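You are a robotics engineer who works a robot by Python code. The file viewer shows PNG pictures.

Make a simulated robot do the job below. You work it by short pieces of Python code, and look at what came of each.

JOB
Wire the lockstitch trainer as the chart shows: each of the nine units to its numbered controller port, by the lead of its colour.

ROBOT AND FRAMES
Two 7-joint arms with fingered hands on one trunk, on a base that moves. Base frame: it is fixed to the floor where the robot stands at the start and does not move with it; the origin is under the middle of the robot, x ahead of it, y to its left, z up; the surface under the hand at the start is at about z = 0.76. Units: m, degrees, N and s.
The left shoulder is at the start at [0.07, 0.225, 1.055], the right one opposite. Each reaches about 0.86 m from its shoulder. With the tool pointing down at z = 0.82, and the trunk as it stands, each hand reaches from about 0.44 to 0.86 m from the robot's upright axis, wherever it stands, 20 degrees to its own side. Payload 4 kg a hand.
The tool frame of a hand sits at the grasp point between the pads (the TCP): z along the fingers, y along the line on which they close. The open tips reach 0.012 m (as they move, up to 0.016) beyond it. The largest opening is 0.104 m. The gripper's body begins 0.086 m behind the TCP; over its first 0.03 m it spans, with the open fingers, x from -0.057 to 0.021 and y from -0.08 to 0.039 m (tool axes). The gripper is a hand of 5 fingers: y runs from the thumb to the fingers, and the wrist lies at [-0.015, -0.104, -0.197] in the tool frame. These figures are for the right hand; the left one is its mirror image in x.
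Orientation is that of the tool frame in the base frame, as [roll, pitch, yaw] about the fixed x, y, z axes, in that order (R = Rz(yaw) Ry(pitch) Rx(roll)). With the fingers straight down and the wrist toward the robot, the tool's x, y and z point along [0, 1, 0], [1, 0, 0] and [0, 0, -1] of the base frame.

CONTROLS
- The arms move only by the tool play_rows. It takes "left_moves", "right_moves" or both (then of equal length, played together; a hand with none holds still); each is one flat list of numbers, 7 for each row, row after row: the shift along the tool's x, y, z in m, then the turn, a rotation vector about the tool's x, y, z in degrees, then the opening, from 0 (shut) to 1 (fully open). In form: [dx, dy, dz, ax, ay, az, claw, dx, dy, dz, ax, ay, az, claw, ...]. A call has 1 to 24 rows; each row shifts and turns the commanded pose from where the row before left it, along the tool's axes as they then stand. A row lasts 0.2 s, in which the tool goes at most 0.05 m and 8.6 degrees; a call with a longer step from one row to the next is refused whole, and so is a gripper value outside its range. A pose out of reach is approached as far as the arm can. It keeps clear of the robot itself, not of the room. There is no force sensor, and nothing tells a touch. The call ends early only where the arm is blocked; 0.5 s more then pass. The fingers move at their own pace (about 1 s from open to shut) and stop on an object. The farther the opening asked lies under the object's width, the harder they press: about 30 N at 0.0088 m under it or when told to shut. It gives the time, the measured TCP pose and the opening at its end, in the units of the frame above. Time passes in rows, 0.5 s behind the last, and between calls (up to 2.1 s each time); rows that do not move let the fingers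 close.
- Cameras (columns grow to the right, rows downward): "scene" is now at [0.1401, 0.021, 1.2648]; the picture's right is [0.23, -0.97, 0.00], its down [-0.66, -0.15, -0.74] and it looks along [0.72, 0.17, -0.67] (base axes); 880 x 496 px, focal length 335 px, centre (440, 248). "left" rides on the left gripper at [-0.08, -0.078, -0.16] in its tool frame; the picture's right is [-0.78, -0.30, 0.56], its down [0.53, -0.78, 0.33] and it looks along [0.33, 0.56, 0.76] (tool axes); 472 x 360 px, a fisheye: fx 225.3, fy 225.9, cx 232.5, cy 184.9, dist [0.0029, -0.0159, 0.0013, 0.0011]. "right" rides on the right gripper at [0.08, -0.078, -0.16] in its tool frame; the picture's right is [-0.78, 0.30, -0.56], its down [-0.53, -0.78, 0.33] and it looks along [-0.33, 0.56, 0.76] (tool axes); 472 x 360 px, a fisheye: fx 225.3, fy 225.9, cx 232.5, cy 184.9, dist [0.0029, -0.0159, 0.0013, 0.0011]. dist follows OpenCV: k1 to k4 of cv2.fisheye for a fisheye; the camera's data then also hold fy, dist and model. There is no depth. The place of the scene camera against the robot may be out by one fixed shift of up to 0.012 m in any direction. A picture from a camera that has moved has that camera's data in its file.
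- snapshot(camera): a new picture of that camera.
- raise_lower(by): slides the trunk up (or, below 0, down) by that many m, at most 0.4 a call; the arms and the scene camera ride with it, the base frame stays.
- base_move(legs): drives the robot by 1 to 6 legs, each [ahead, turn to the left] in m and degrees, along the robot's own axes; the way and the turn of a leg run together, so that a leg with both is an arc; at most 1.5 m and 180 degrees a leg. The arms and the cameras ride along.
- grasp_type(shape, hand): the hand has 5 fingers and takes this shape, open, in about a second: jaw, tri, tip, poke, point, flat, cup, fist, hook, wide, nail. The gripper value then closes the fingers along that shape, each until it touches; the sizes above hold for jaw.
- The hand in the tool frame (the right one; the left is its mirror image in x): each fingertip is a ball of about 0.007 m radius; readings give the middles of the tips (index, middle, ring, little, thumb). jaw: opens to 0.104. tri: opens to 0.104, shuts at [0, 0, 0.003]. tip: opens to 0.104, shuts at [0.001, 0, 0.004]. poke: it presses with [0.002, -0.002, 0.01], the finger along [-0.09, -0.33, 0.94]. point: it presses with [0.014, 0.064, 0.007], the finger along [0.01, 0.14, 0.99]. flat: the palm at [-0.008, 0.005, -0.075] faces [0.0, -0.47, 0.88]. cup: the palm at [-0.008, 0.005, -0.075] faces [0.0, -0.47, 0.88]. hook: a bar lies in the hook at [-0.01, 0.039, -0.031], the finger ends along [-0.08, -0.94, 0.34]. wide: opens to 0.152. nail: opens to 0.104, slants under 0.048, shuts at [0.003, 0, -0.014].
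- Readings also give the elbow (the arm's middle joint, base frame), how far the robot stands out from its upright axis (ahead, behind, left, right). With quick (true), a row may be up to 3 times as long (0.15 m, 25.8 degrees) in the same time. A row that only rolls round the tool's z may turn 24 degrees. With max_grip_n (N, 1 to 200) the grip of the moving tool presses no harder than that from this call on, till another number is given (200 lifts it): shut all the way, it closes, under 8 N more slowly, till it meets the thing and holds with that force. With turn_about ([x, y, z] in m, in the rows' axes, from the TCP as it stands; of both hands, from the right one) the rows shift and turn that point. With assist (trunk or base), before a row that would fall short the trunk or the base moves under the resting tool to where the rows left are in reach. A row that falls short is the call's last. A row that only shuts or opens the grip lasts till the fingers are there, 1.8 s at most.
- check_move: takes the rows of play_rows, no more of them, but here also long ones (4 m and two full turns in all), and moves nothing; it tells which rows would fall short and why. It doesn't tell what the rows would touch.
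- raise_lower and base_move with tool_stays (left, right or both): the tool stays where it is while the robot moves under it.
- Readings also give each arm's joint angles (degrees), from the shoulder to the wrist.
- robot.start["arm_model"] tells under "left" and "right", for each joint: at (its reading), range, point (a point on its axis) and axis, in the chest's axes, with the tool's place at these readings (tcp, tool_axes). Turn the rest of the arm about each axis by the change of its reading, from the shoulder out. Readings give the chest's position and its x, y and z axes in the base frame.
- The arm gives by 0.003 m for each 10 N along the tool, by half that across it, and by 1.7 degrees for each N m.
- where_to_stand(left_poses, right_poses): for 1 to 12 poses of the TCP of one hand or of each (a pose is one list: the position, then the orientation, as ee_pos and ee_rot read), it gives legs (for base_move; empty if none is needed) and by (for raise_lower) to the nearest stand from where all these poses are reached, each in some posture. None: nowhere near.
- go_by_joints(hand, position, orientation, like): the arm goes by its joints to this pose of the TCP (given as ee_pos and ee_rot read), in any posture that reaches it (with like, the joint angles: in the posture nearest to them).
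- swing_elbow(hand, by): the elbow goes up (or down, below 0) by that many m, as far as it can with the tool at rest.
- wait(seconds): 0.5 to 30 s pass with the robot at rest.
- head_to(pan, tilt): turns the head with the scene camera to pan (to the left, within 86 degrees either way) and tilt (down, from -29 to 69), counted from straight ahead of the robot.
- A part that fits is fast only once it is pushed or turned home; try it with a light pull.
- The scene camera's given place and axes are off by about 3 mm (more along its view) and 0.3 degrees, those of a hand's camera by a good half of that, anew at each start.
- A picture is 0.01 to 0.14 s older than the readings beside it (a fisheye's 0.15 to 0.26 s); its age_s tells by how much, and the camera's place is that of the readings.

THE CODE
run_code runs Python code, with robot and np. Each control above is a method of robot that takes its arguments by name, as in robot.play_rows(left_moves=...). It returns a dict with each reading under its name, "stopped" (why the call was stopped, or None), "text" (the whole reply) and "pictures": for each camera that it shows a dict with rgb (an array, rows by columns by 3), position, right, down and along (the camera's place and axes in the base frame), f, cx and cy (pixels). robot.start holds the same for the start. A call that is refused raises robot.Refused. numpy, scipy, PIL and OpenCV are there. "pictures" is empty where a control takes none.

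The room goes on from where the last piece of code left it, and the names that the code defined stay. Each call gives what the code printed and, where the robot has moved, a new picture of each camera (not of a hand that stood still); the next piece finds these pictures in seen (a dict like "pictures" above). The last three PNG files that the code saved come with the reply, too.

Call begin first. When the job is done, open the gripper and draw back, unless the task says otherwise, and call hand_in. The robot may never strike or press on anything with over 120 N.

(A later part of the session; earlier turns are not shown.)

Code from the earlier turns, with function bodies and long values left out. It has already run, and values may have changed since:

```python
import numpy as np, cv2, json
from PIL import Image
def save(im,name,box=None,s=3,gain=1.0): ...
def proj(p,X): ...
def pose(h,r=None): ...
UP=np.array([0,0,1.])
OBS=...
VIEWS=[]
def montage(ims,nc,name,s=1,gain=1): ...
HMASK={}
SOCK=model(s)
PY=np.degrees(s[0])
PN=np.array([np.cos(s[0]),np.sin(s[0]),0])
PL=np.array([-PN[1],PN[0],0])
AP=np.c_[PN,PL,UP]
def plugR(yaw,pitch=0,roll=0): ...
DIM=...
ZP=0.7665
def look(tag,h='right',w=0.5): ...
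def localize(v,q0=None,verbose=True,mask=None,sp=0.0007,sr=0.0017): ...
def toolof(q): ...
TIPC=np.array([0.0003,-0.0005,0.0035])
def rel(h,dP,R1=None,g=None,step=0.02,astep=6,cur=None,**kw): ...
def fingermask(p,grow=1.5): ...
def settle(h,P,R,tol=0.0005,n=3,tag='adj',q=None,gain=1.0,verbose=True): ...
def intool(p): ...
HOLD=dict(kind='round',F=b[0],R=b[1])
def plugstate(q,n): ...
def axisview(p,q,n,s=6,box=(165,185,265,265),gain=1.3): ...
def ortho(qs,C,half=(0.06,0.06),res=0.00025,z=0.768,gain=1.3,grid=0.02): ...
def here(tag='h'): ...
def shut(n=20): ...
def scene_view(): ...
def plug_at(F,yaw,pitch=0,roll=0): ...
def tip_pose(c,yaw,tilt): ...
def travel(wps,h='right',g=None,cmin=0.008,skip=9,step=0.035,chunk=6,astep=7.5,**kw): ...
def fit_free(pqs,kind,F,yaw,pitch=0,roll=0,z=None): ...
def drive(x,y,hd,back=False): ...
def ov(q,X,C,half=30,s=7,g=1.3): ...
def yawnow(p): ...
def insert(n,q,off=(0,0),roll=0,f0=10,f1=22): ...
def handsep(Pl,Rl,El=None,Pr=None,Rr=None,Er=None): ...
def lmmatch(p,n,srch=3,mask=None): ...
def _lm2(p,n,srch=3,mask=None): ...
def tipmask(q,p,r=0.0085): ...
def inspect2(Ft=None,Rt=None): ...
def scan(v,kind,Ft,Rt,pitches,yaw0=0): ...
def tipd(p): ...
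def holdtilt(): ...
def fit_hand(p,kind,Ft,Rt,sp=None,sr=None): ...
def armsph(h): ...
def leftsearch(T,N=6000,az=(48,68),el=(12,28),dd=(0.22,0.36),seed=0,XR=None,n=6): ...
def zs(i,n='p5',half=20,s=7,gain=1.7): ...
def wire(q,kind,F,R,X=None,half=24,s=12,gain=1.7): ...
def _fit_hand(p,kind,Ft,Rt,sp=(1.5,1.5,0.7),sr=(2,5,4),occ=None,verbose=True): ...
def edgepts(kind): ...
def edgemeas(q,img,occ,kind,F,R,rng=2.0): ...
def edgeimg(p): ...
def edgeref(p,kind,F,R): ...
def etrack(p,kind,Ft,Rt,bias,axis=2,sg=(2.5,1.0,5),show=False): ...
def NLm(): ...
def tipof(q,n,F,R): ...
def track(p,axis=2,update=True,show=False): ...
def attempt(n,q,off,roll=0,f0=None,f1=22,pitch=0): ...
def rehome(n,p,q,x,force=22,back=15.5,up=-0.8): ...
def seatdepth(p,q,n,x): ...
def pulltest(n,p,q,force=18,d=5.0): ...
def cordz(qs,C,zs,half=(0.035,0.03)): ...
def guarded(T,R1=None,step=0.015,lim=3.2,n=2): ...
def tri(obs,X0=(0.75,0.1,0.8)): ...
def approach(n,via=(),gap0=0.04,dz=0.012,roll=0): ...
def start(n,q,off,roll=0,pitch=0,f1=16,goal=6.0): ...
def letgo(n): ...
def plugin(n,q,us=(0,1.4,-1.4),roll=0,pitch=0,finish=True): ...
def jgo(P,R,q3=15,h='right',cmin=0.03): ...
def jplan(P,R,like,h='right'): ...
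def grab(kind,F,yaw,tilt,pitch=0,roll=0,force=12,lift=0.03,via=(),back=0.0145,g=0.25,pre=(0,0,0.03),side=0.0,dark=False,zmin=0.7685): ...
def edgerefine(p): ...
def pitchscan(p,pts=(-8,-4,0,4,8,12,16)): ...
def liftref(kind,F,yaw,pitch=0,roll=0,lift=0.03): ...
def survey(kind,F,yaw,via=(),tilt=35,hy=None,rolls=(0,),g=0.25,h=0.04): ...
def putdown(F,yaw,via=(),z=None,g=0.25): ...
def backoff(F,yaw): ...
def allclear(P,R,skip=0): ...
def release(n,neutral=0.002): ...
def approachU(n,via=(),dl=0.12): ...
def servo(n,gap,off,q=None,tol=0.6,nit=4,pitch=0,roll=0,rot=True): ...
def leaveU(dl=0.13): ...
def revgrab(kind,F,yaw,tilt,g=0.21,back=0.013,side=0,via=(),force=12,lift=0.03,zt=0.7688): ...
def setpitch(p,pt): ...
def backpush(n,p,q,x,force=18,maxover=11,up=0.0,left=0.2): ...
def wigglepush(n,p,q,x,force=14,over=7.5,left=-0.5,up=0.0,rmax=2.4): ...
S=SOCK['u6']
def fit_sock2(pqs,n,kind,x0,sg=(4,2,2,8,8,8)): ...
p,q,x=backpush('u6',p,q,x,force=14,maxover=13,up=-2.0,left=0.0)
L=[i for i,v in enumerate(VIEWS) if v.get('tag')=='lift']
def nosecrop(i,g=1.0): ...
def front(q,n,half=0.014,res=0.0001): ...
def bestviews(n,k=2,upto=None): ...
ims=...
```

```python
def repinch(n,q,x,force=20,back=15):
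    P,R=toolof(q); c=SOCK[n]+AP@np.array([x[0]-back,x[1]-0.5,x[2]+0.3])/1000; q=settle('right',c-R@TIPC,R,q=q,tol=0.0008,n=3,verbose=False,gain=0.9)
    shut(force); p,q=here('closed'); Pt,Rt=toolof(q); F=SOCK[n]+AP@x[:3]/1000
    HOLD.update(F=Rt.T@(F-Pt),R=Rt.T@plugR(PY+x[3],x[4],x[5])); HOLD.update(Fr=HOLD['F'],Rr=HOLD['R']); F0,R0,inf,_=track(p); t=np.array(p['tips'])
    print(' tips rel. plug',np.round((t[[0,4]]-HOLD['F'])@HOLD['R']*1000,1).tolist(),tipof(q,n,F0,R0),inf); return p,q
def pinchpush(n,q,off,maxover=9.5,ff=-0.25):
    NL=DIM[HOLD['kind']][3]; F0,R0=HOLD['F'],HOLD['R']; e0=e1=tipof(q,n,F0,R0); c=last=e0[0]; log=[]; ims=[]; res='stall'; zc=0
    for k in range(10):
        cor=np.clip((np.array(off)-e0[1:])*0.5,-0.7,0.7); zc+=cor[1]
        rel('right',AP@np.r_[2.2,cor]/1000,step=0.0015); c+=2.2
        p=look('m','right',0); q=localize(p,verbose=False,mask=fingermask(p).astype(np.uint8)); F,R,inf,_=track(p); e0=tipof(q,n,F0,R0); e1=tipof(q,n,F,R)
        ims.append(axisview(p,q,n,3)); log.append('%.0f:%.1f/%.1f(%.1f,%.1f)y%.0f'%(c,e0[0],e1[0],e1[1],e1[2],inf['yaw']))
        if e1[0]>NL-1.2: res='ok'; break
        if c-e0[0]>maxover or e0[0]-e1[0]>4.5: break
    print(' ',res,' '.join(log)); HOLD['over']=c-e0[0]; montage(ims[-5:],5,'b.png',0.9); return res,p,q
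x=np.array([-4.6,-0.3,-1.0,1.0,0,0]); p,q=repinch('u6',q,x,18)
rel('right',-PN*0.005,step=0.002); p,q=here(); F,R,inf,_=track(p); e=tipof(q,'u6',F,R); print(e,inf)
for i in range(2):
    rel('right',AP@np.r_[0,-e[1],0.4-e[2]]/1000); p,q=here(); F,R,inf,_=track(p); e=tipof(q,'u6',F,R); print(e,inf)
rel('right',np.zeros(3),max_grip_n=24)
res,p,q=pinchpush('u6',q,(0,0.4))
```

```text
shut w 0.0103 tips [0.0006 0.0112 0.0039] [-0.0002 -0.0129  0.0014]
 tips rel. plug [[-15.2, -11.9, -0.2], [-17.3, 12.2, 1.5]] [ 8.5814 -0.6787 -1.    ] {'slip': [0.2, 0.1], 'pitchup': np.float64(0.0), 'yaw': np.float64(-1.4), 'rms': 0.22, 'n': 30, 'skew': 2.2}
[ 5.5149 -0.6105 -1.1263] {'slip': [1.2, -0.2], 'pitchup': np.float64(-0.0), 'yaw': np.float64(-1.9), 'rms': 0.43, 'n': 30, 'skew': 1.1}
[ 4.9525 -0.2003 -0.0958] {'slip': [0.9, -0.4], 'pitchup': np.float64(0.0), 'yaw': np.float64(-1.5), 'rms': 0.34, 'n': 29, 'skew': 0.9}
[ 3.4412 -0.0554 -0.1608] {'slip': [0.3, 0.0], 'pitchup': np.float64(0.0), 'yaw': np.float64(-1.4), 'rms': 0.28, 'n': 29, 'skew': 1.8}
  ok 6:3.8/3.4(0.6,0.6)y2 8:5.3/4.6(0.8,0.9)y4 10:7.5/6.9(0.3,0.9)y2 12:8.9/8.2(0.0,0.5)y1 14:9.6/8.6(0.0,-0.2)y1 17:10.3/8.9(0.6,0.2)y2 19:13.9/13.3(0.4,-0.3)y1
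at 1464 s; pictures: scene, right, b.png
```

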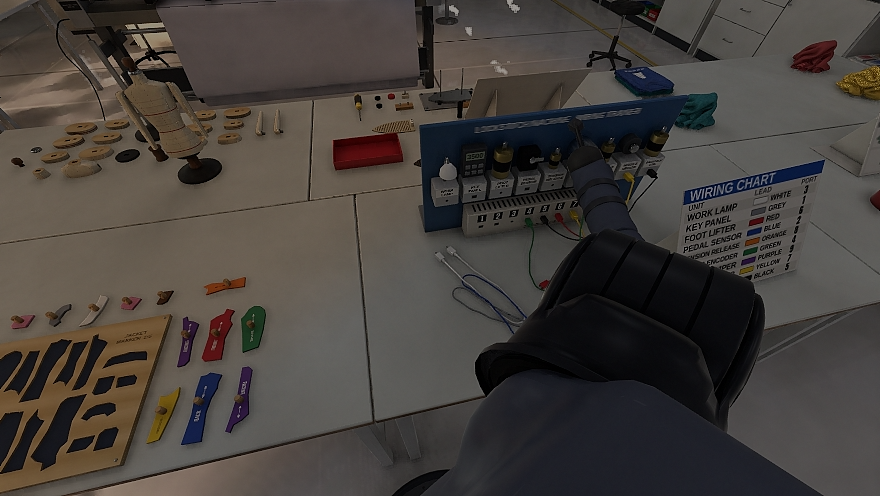

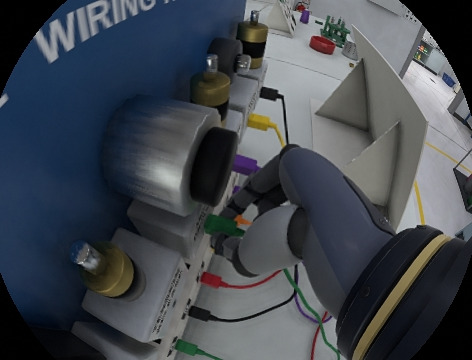

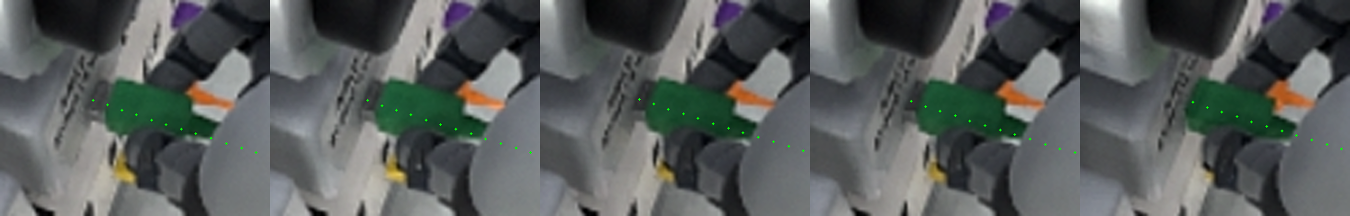

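```python
rel('right',PN*0.0015); HOLD['over']+=1.5
p,q,x=letgo('u6'); print(pulltest('u6',p,q,d=4.5))
```

```text
free in socket [0.8 0.3 0.  0.1]
 shut w 0.009 tips [0.0006 0.0094 0.0041] [ 0.0008 -0.0125  0.003 ]
 pull: before 0.7 under pull 0.1, hand -18.9 (cmd -21.5)
 seated u6 body front in/left/up [ 0.   0.3 -0.1] ang [-1.4  0.2 -0.9] rms 2.16
True
at 1478 s; pictures: scene, right, a.png
```

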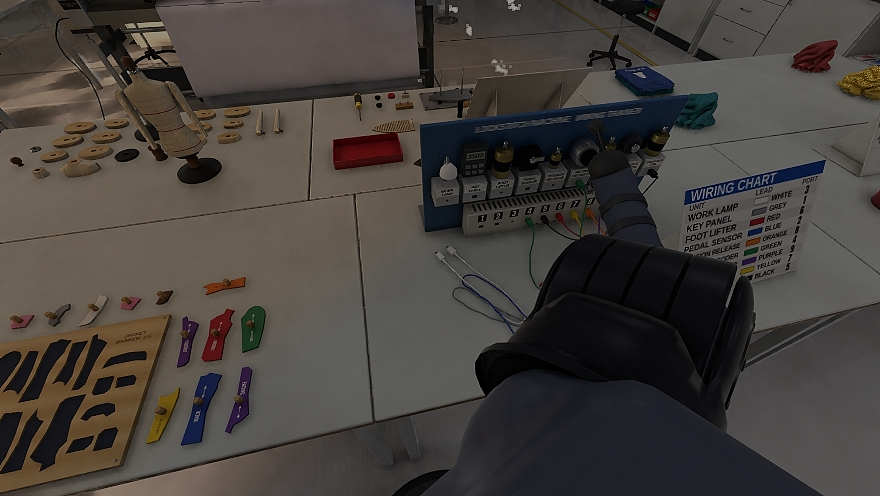

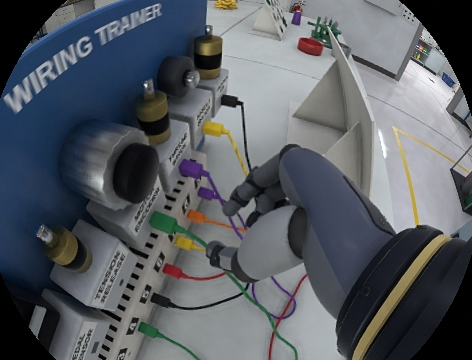

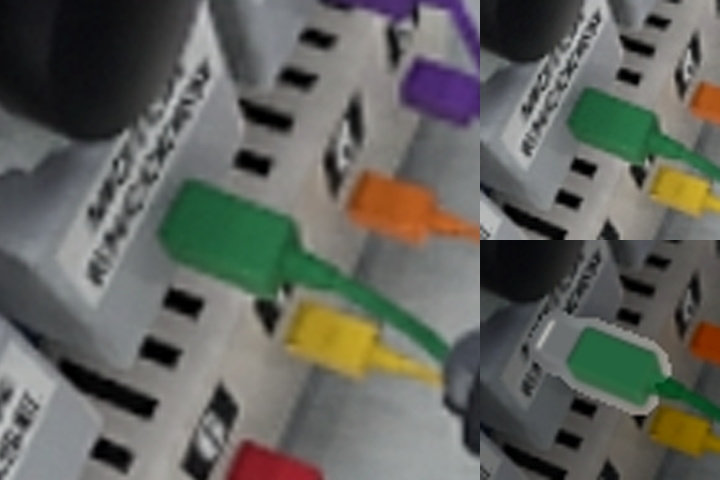

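```python
import inspect
q=scene_view()
save(q['rgb'],'a.png',None,1.6)
Image.fromarray(ortho([q],(0.63,0.22),(0.25,0.30),0.0006,grid=0.05)).save('b.png')
print(pose('right'))
```

```text
 loc sc n 22 shift [-0.2 -0.5  0. ] [0.02 0.01 0.03] sd [1.48 1.29 1.27] res 0.04
(array([0.7921, 0.0315, 0.9576]), array([[ 0.8573,  0.0758,  0.5092],
       [ 0.066 , -0.9971,  0.0374],
       [ 0.5105,  0.0015, -0.8599]]))
at 1478 s; pictures: a.png, b.png
```

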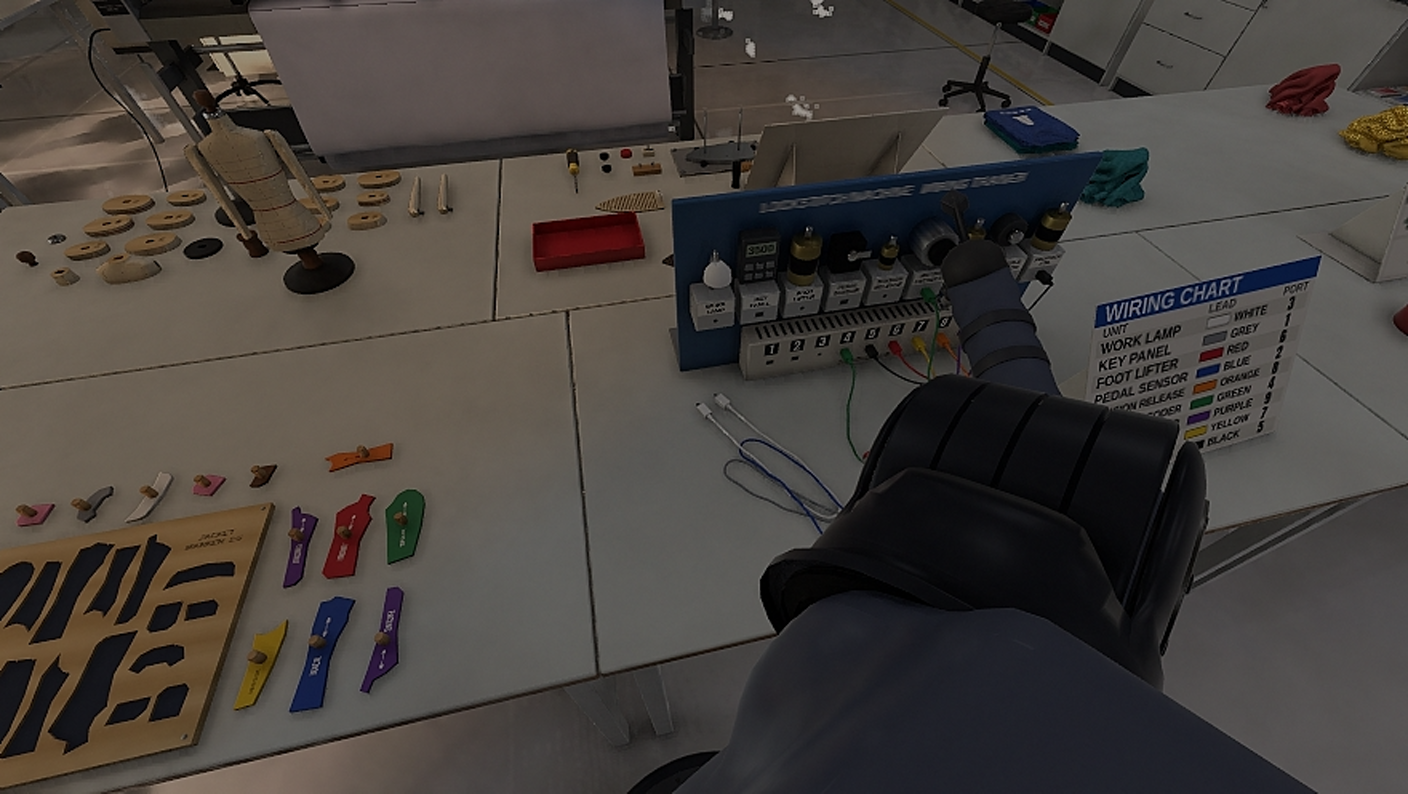

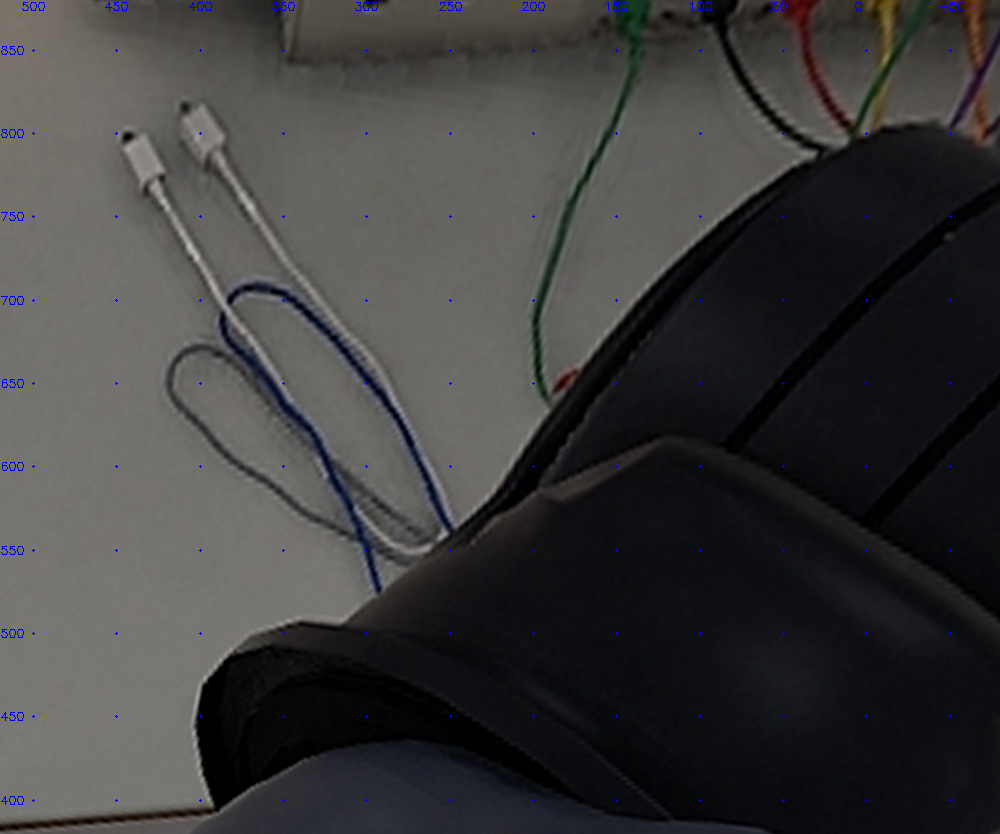

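```python
p,q=here('h')
save(p['rgb'],'a.png',None,2.4,1.3)
print(np.round(toolof(q)[0]+toolof(q)[1]@TIPC-SOCK['u6'],4))
```

```text
[-0.0742 -0.008   0.0297]
at 1479 s; pictures: scene, a.png
```

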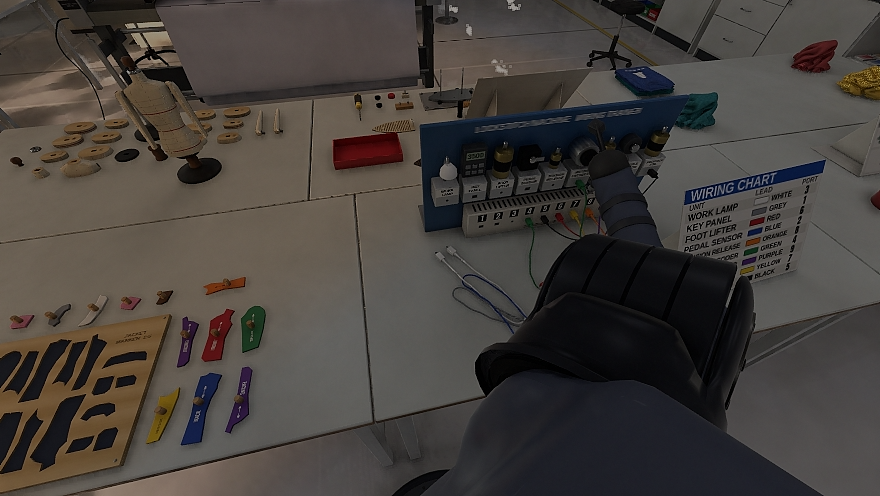

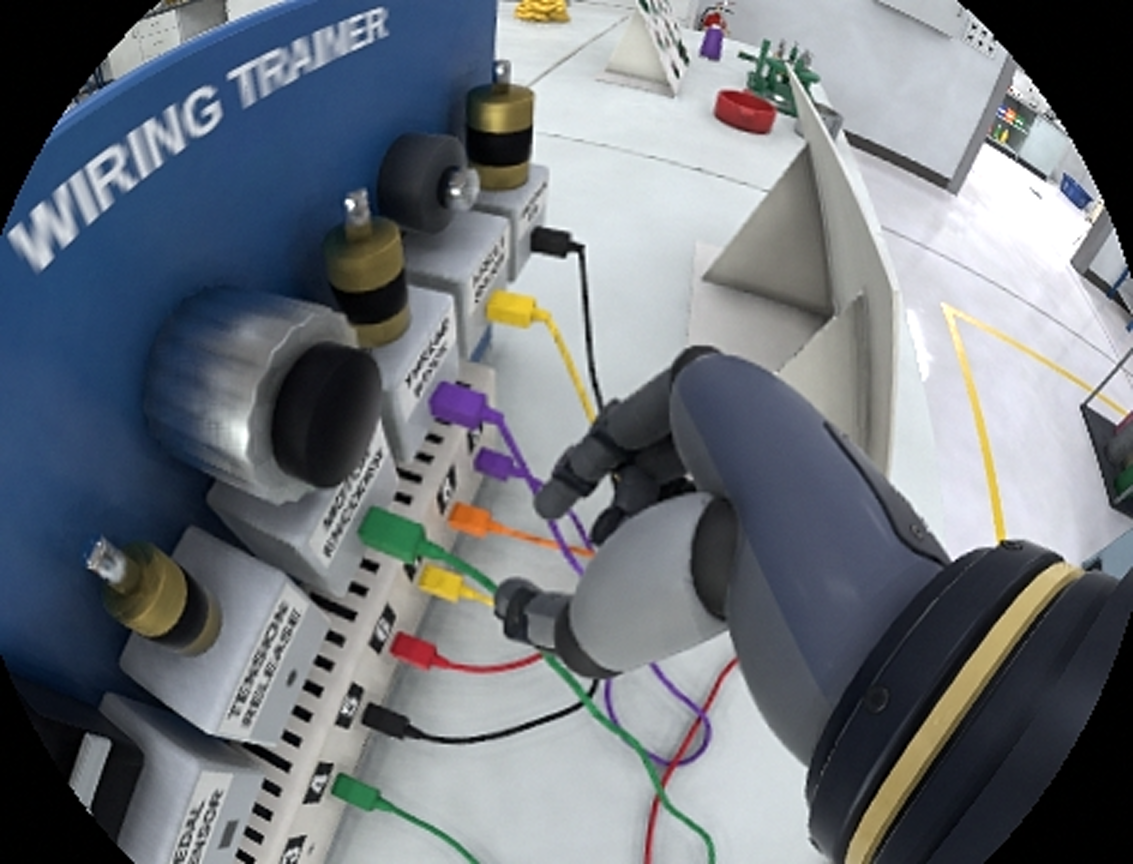

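```python
leaveU(0.13)
p0,q0=here('o0')
travel([tip_pose((0.68,0.17,0.92),15,32)]); p1,q1=here('o1')
travel([tip_pose((0.56,0.16,0.90),35,35)]); p2,q2=here('o2')
Image.fromarray(np.hstack([p0['rgb'],p1['rgb'],p2['rgb']])).save('a.png')
Image.fromarray(ortho([q0,q1,q2],(0.63,0.05),(0.25,0.28),0.0005,grid=0.05,gain=1.1)).save('b.png')
```

```text
travel err [-1.1  0.   1.3] q [-13, 32, 44, 100, -6, -85, 102] clear (0.096, 'units', 10)
 travel err [ 3.  -0.9  3.6] q [-33, 17, 48, 116, -2, -70, 99] clear (0.19, 'table', 9)
 travel err [-3.7  0.5 -2.2] q [-60, 4, 49, 121, 14, -34, 89] clear (0.161, 'table', 9)
at 1486 s; pictures: scene, right, a.png, b.png
```

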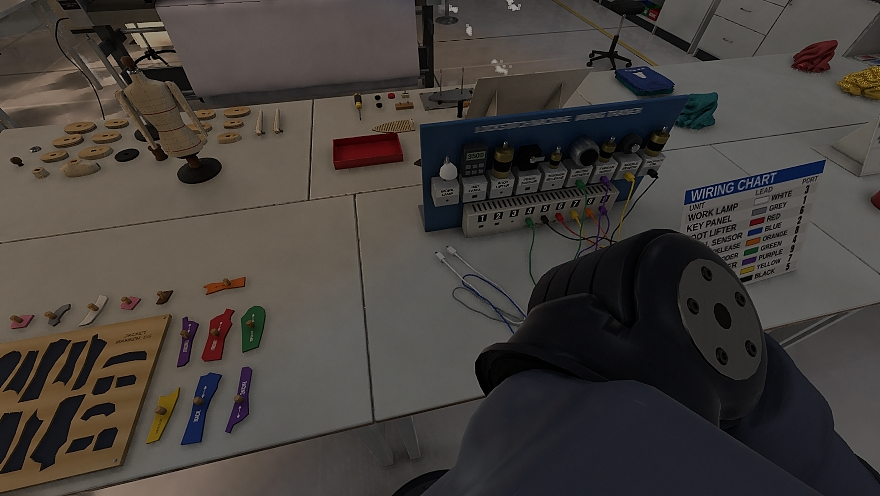

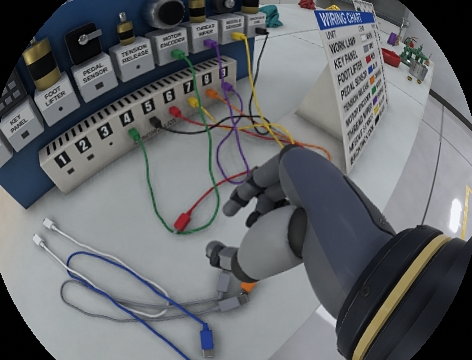

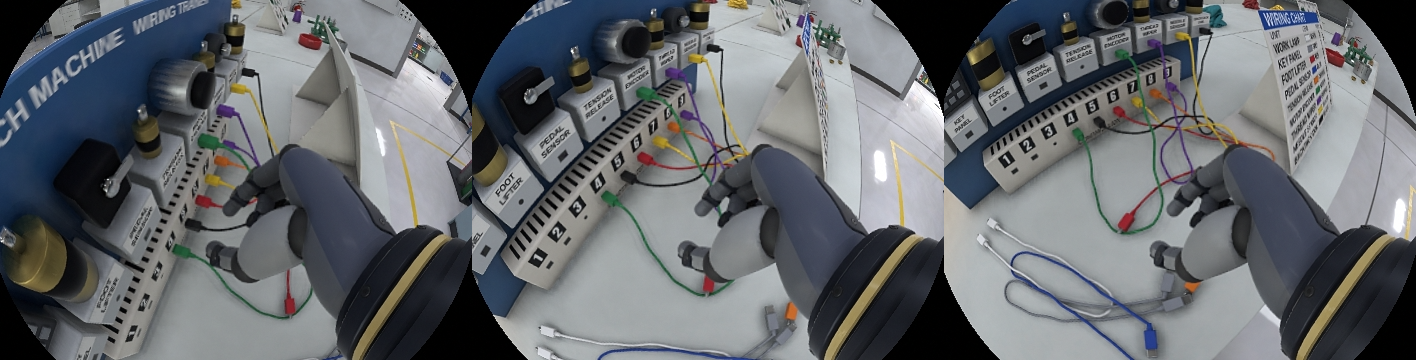

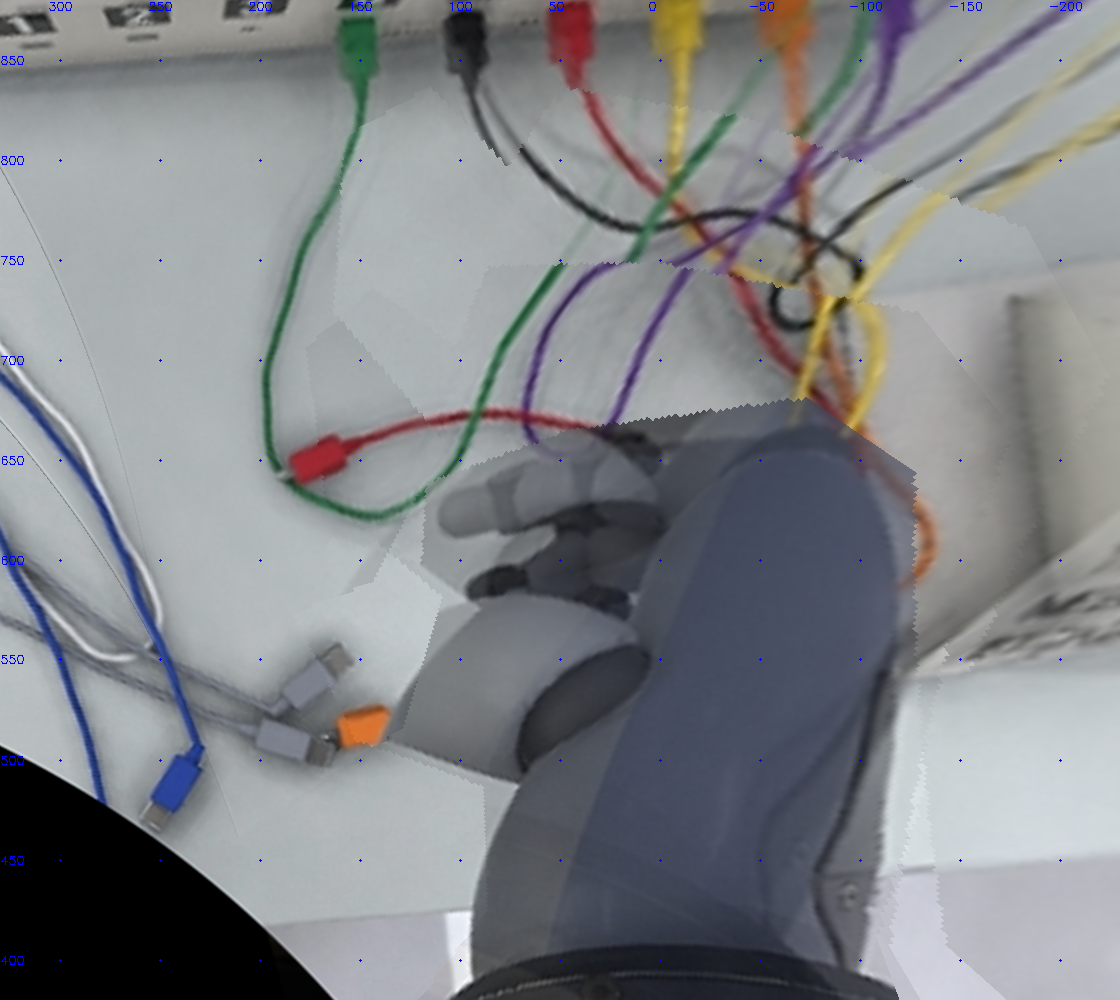

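```python
F0=(0.512,0.160); 
pqs=survey('round',F0,100,via=[tip_pose((0.52,0.11,0.87),70,35)],hy=85)
Image.fromarray(np.hstack([pqs[0][0]['rgb'],pqs[1][0]['rgb']])).save('a.png')
print(DIM)
```

```text
travel err [ 1.2 -2.   0. ] q [-54, 11, 61, 76, 115, -57, -47] clear (0.085, 'table', 9)
 travel err [-0.5  0.4 -0.5] q [-52, 16, 57, 74, 113, -53, -44] clear (0.07, 'table', 9)
{'rect': array([26.1, 14.8, 12.6, 13. , 11.7,  7.6,  1. ,  1.5,  1. ,  4. , 10. ]), 'round': array([26.1, 14.5, 12.6,  9.3,  5.3,  5.3,  1. ,  1.5,  0.8,  4. , 10. ]), 'big': array([26.1, 14.5, 12.6,  9.3,  5.3,  5.3,  1. ,  1.5,  0.8,  4. , 10. ]), 'side': array([26.1, 12.6, 14.5,  9.3,  5.3,  5.3,  1. ,  1.5,  0.8,  4. , 10. ])}
at 1490 s; pictures: scene, right, b.png, a.png
```

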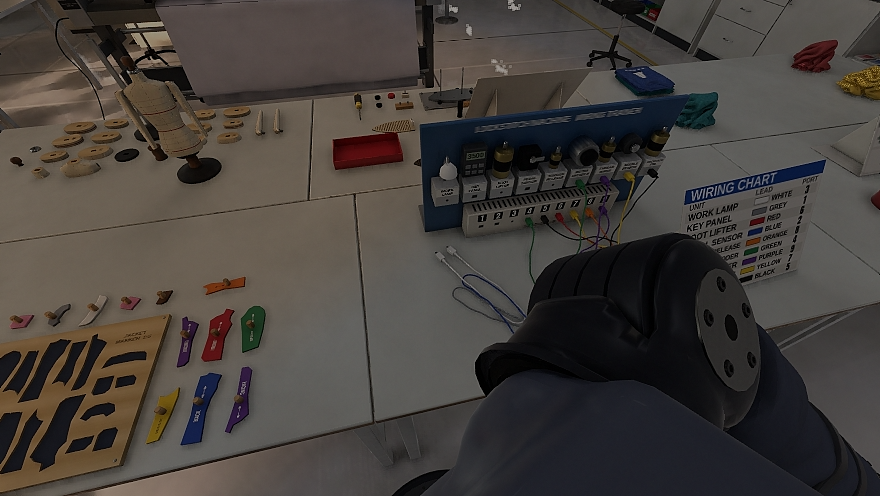

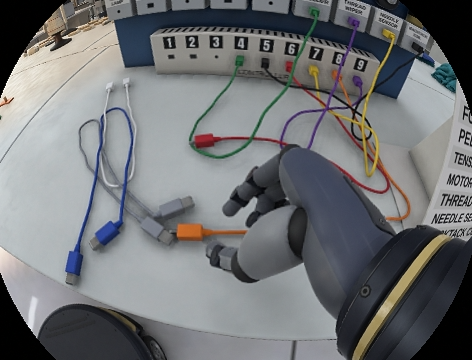

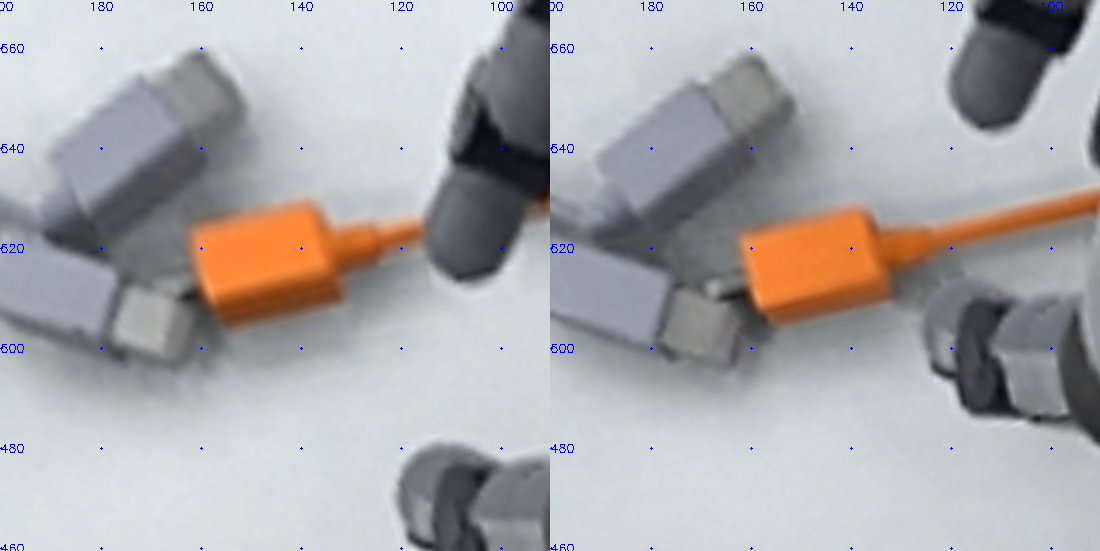

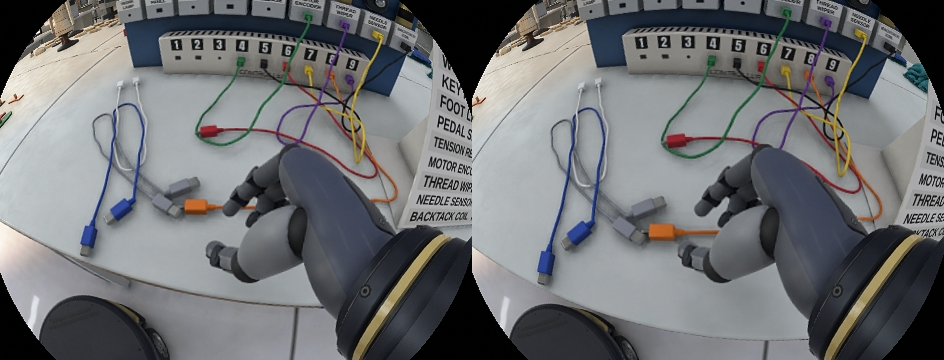

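```python
x,ims=fit_free(pqs,'round',(0.5125,0.158),103)
Image.fromarray(np.hstack(ims)).save('a.png')
x2,ims=fit_free(pqs,'side',(0.5125,0.158),103,z=0.7675)
Image.fromarray(np.hstack(ims)).save('b.png')
```

```text
free fit [513.5 159.2 767.9 102.5   1.7  -2.8] sd [0.1 0.1 0.2 0.3 0.6 0.7] rms 1.75
 free fit [514.3 159.1 766.7 102.5   1.2  -4.9] sd [0.1 0.1 0.1 0.3 0.6 0.6] rms 2.05
at 1490 s; pictures: a.png, b.png
```

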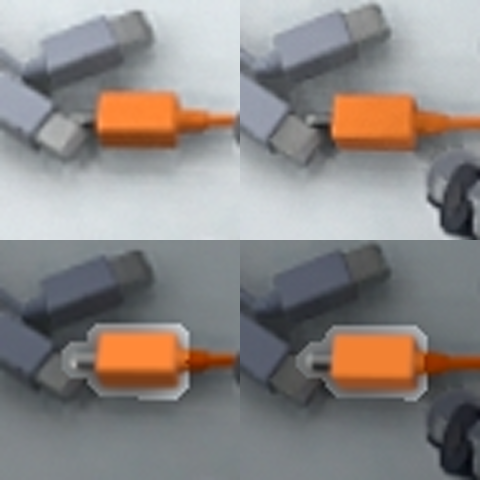

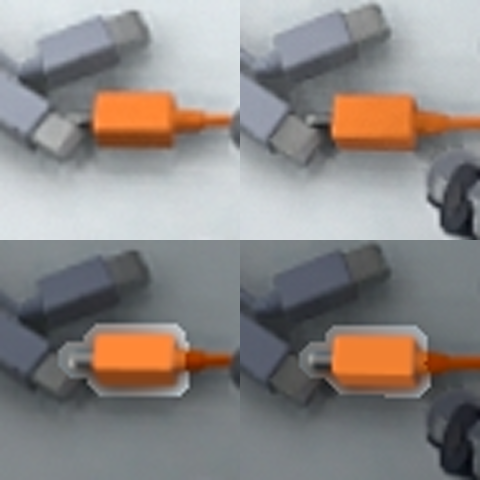

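```python
for n in ['u5','u4','u3','u2','u1','p3','p2','p1']:
    for t in (28,32,36,40):
        P,R=tip_pose(SOCK[n]-PN*0.0145+UP*0.001,PY,t); print(n,t,allclear(P,R,9))
print(OBS.keys())
```

```text
u5 28 {'units': (0.034, 10), 'board': (0.043, 13)}
u5 32 {'units': (0.04, 10), 'board': (0.057, 13)}
u5 36 {'units': (0.045, 10)}
u5 40 {'units': (0.05, 10)}
u4 28 {'units': (0.034, 10), 'board': (0.043, 13)}
u4 32 {'units': (0.04, 10), 'board': (0.057, 13)}
u4 36 {'units': (0.045, 10)}
u4 40 {'units': (0.05, 10)}
u3 28 {'units': (0.034, 10), 'lamp': (0.052, 14), 'board': (0.043, 13)}
u3 32 {'units': (0.04, 10), 'lamp': (0.056, 14), 'board': (0.057, 13)}
u3 36 {'units': (0.045, 10), 'lamp': (0.058, 13)}
u3 40 {'units': (0.05, 10)}
u2 28 {'units': (0.034, 10), 'lamp': (0.027, 11), 'board': (0.043, 13)}
u2 32 {'units': (0.04, 10), 'lamp': (0.032, 10), 'board': (0.057, 13)}
u2 36 {'units': (0.045, 10), 'lamp': (0.036, 10)}
u2 40 {'units': (0.05, 10), 'lamp': (0.042, 10)}
u1 28 {'units': (0.034, 10), 'lamp': (0.01, 10), 'board': (0.046, 13)}
u1 32 {'units': (0.04, 10), 'lamp': (0.016, 10), 'board': (0.059, 13)}
u1 36 {'units': (0.045, 10), 'lamp': (0.022, 10)}
u1 40 {'units': (0.05, 10), 'lamp': (0.028, 10)}
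p3 28 {'ctl': (0.043, 10), 'units': (-0.003, 13), 'board': (0.043, 13)}
p3 32 {'ctl': (0.047, 10), 'units': (0.011, 13), 'board': (0.057, 13)}
p3 36 {'ctl': (0.051, 10), 'units': (0.024, 13)}
p3 40 {'ctl': (0.055, 10), 'units': (0.037, 13)}
p2 28 {'ctl': (0.043, 10), 'units': (-0.003, 13), 'lamp': (0.025, 13), 'board': (0.043, 13)}
p2 32 {'ctl': (0.047, 10), 'units': (0.011, 13), 'lamp': (0.026, 13), 'board': (0.057, 13)}
p2 36 {'ctl': (0.051, 10), 'units': (0.024, 13), 'lamp': (0.031, 13)}
p2 40 {'ctl': (0.055, 10), 'units': (0.037, 13), 'lamp': (0.038, 13)}
p1 28 {'ctl': (0.043, 10), 'units': (-0.003, 13), 'lamp': (-0.01, 13), 'board': (0.043, 13)}
p1 32 {'ctl': (0.047, 10), 'units': (0.011, 13), 'lamp': (-0.006, 13), 'board': (0.057, 13)}
p1 36 {'ctl': (0.051, 10), 'units': (0.024, 13), 'lamp': (0.005, 13)}
p1 40 {'ctl': (0.055, 10), 'units': (0.037, 13), 'lamp': (0.018, 13)}
dict_keys(['table', 'ctl', 'units', 'lamp', 'board', 'chart', 'knit', 'ring'])
at 1490 s; pictures: none, as the robot has not moved
```

```python
r=grab('round',np.array([0.5135,0.1592,ZP]),102.5,32,g=0.24)
if r: p,q=r; pitchscan(p)
```

```text
travel err [2.3 0.1 0.3] q [-48, 21, 53, 70, 110, -60, -55] clear (0.052, 'table', 9)
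 refit [514.6 160.2 103.2] rms 1.8
 off [-1.6 -1.3  0.6]
 off [-0.8 -0.8  1. ]
 shut w 0.0108 tips [0.0015 0.0109 0.0044] [ 0.0021 -0.0131  0.0027]
 refit [513.5 160.4 102.7] rms 2.2
 tips rel. plug [[-13.2, -11.6, 1.9], [-13.6, 12.4, 3.8]]
 in hand d [ 0.2 -0.4 -0.1  0.2 -0.2  2.6] sd [0.1 0.1 0.1 0.5 0.3 0.3] rms 2.51
 edge refine [-0.3  0.3  0.6] 0.33
 bias [-0.4 -0.2 -1.  -0.2  0.1]
 hold F [11.5 -1.3 13. ] tilt 31.7
-8: yaw -3.2 rms 0.32 | -4: yaw -1.7 rms 0.17 | 0: yaw 0.1 rms 0.12 | 4: yaw 1.8 rms 0.18 | 8: yaw 1.9 rms 0.33 | 12: yaw 1.5 rms 0.49 | 16: yaw 1.4 rms 0.68
at 1499 s; pictures: scene, right, b.png, a.png
```

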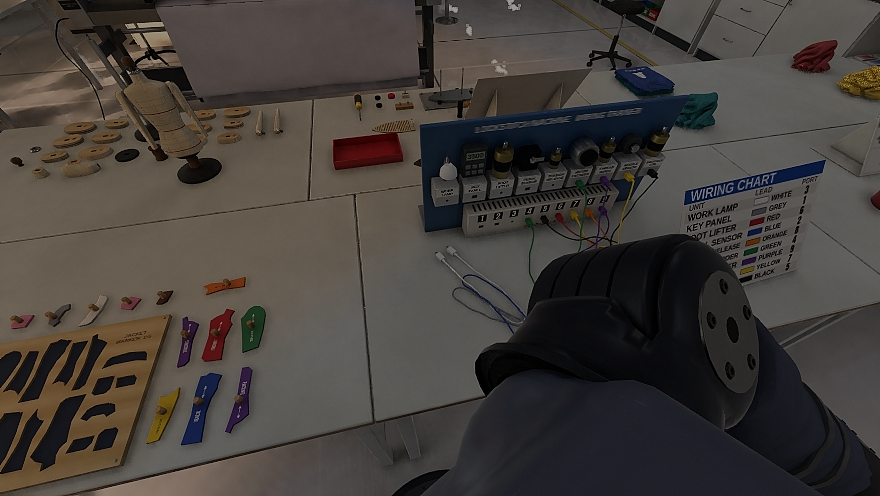

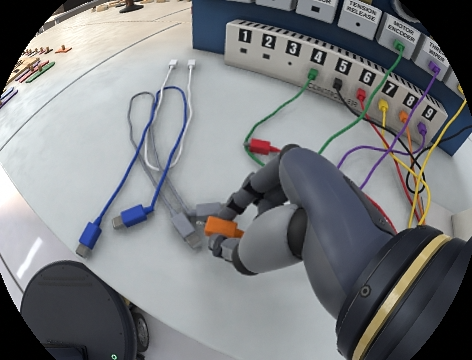

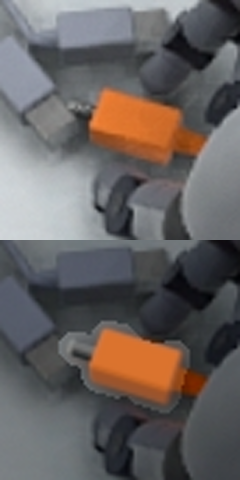

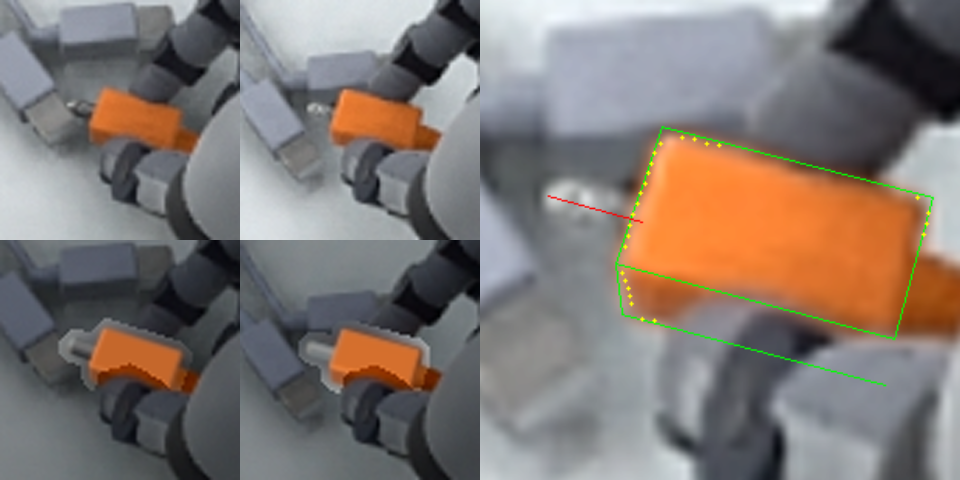

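```python
travel([plug_at((0.54,0.15,0.86),85),plug_at((0.63,0.15,0.91),40)],step=0.025)
p,q=here('c'); F,R,inf,im=track(p,show=True); print(inf)
p,q=approachU('u5',via=[plug_at((0.74,0.16,0.95),PY)],dl=0.05)
```

```text
travel err [-0.7  1.  -0.2] q [-38, 4, 65, 115, 29, -51, 55] clear (0.15, 'table', 9)
{'slip': [0.5, 0.2], 'pitchup': np.float64(0.0), 'yaw': np.float64(-5.4), 'rms': 0.34, 'n': 26, 'skew': -0.2}
{'ok': np.True_, 'margin': 28, 'jump': 9, 'clear': (0.063, 'units', 13), 'q': array([  1.,  28.,  55.,  82., -13., -67.,  83.])}
 travel err [ 1.7 -2.1 -1.1] q [4, 23, 53, 94, -17, -76, 82] clear (0.071, 'units', 10)
 travel err [-0.4  1.2 -0.5] q [3, 26, 57, 83, -14, -67, 81] clear (0.064, 'units', 10)
{'slip': [-0.4, 0.5], 'pitchup': np.float64(0.0), 'yaw': np.float64(-3.5), 'rms': 0.37, 'n': 27, 'skew': 1.3}
 tip in/left/up [-15.5   1.1   0.4] yaw/pitch/roll [ 1.9 -0.1  0.2]
-8: yaw -6.7 rms 0.59 | -4: yaw -4.9 rms 0.45 | 0: yaw -3.5 rms 0.37 | 4: yaw -1.9 rms 0.31 | 8: yaw -0.3 rms 0.30 | 12: yaw 1.3 rms 0.30 | 16: yaw 2.6 rms 0.34
at 1509 s; pictures: scene, right, a.png
```

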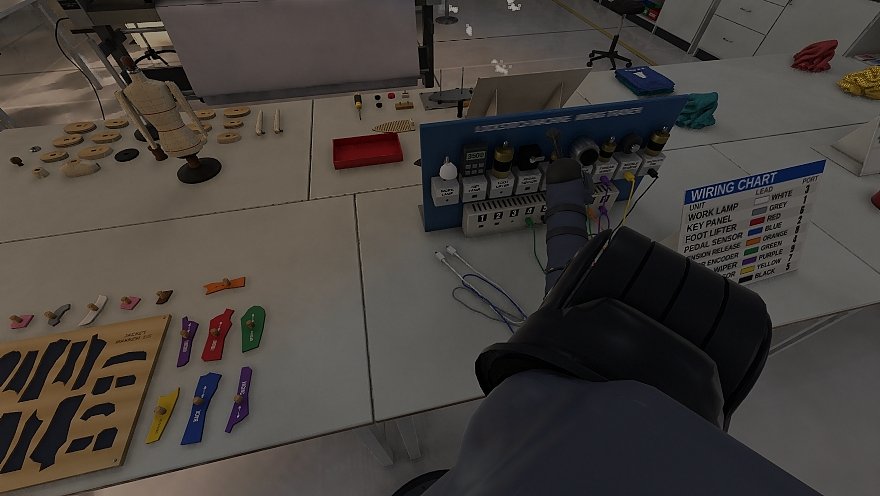

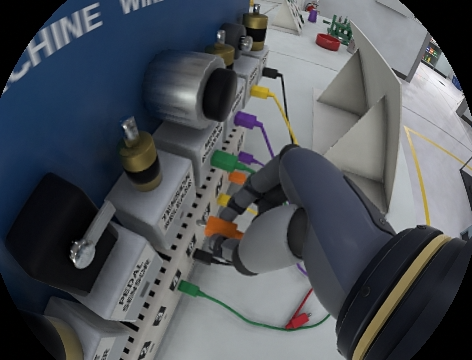

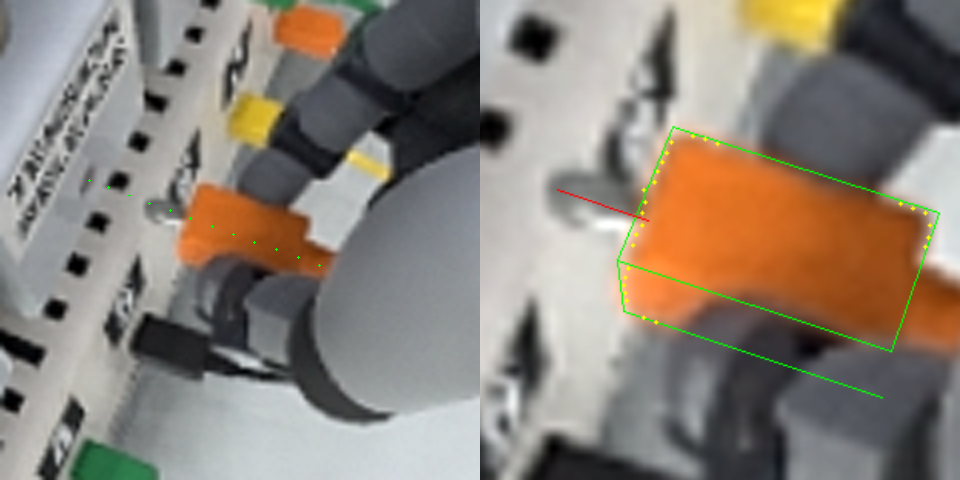

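```python
setpitch(p,8)
r=plugin('u5',q,us=((-0.3,0),(-0.9,-1.4),(0.3,1.4)))
```

```text
 pitch 8 yaw -0.3 tilt 23.7
try (-0.3, 0)
  servo tip [-5.3 -1.5  0.7] ang 0.5 lm 7 {'slip': [0.4, 0.2], 'pitchup': 8.0, 'yaw': -3.7, 'rms': 0.54, 'n': 28.0, 'skew': -0.2} (0.044, 'units', 10)
  servo tip [-1.5 -2.9  0. ] ang 9.8 lm 7 {'slip': [4.5, 1.8], 'pitchup': 8.0, 'yaw': -13.3, 'rms': 0.84, 'n': 29.0, 'skew': 4.8} (0.042, 'units', 13)
  blocked 1:0.2/-0.9(-1.2,0.6)y-11 3:1.8/-0.7(0.8,-0.8)y-7 5:3.6/0.3(1.4,-0.5)y-4 {'slip': [0.9, 1.0], 'pitchup': np.float64(8.0), 'yaw': np.float64(-4.0), 'rms': 0.95, 'n': 30, 'skew': 0.9}
try (-0.9, -1.4)
  servo tip [-3.5 -1.  -2.1] ang 1.5 lm 5 {'slip': [1.3, 1.0], 'pitchup': 8.0, 'yaw': -5.0, 'rms': 1.0, 'n': 29.0, 'skew': 1.4} (0.041, 'units', 13)
  servo tip [-2.1 -1.  -1.1] ang 7.6 lm 7 {'slip': [4.9, 1.2], 'pitchup': 8.0, 'yaw': -11.1, 'rms': 0.77, 'n': 27.0, 'skew': 2.7} (0.042, 'units', 13)
  stall -0:0.5/-1.0(-1.2,-0.9)y-12 2:2.6/0.5(0.2,-2.8)y-8 4:3.4/0.2(1.3,-0.5)y-7 6:6.3/2.2(1.4,-1.7)y-6 {'slip': [0.6, 0.9], 'pitchup': np.float64(8.0), 'yaw': np.float64(-6.0), 'rms': 0.52, 'n': 28, 'skew': 1.3}
RESULT u5 stall
at 1532 s; pictures: scene, right, c.png
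```

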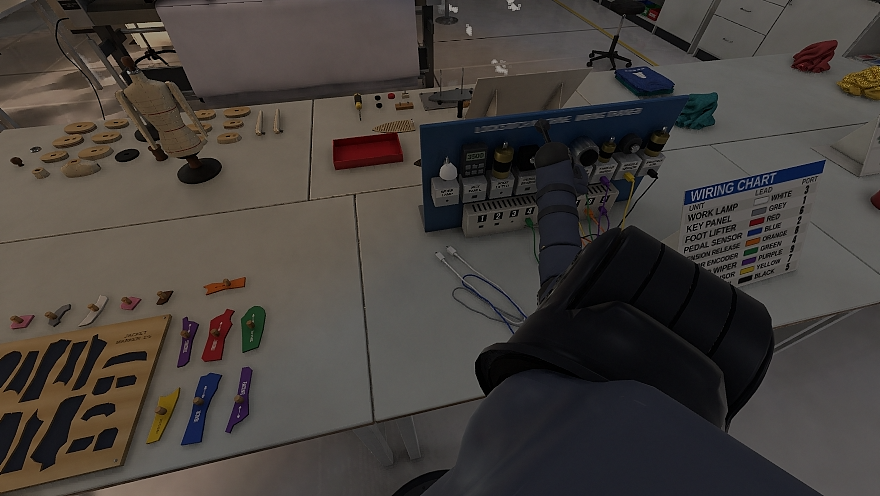

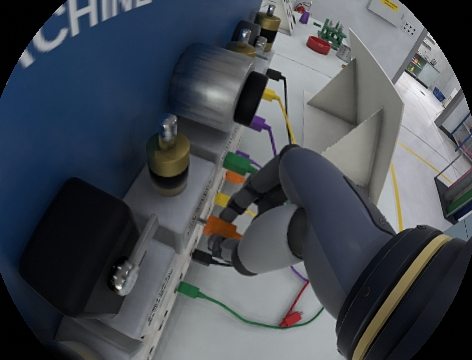

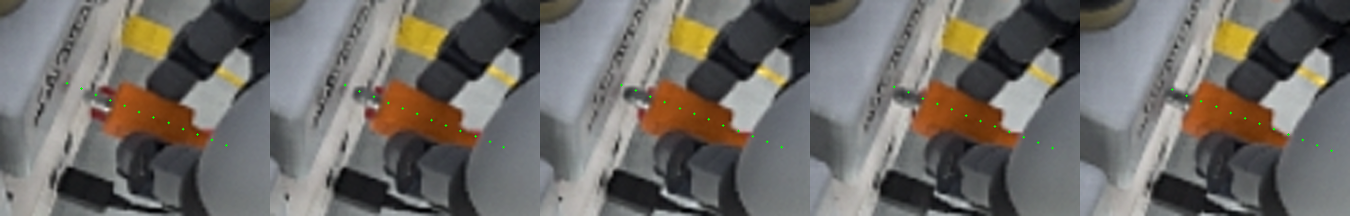

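```python
p,q=here('x'); F,R,inf,im=track(p,show=True); print(inf); plugstate(q,'u5'); pitchscan(p)
Image.fromarray(np.hstack([axisview(p,q,'u5',8,(175,190,255,270)),cv2.resize(im,(640,640))])).save('a.png')
```

```text
{'slip': [0.4, 0.9], 'pitchup': np.float64(8.0), 'yaw': np.float64(-5.8), 'rms': 0.5, 'n': 28, 'skew': 1.2}
 tip in/left/up [ 2.   1.4 -1.4] yaw/pitch/roll [-2.2 -0.2 -0.3]
-8: yaw -10.9 rms 0.98 | -4: yaw -9.9 rms 0.80 | 0: yaw -8.6 rms 0.68 | 4: yaw -7.2 rms 0.59 | 8: yaw -5.8 rms 0.50 | 12: yaw -4.5 rms 0.39 | 16: yaw -2.7 rms 0.36
at 1533 s; pictures: scene, a.png
```

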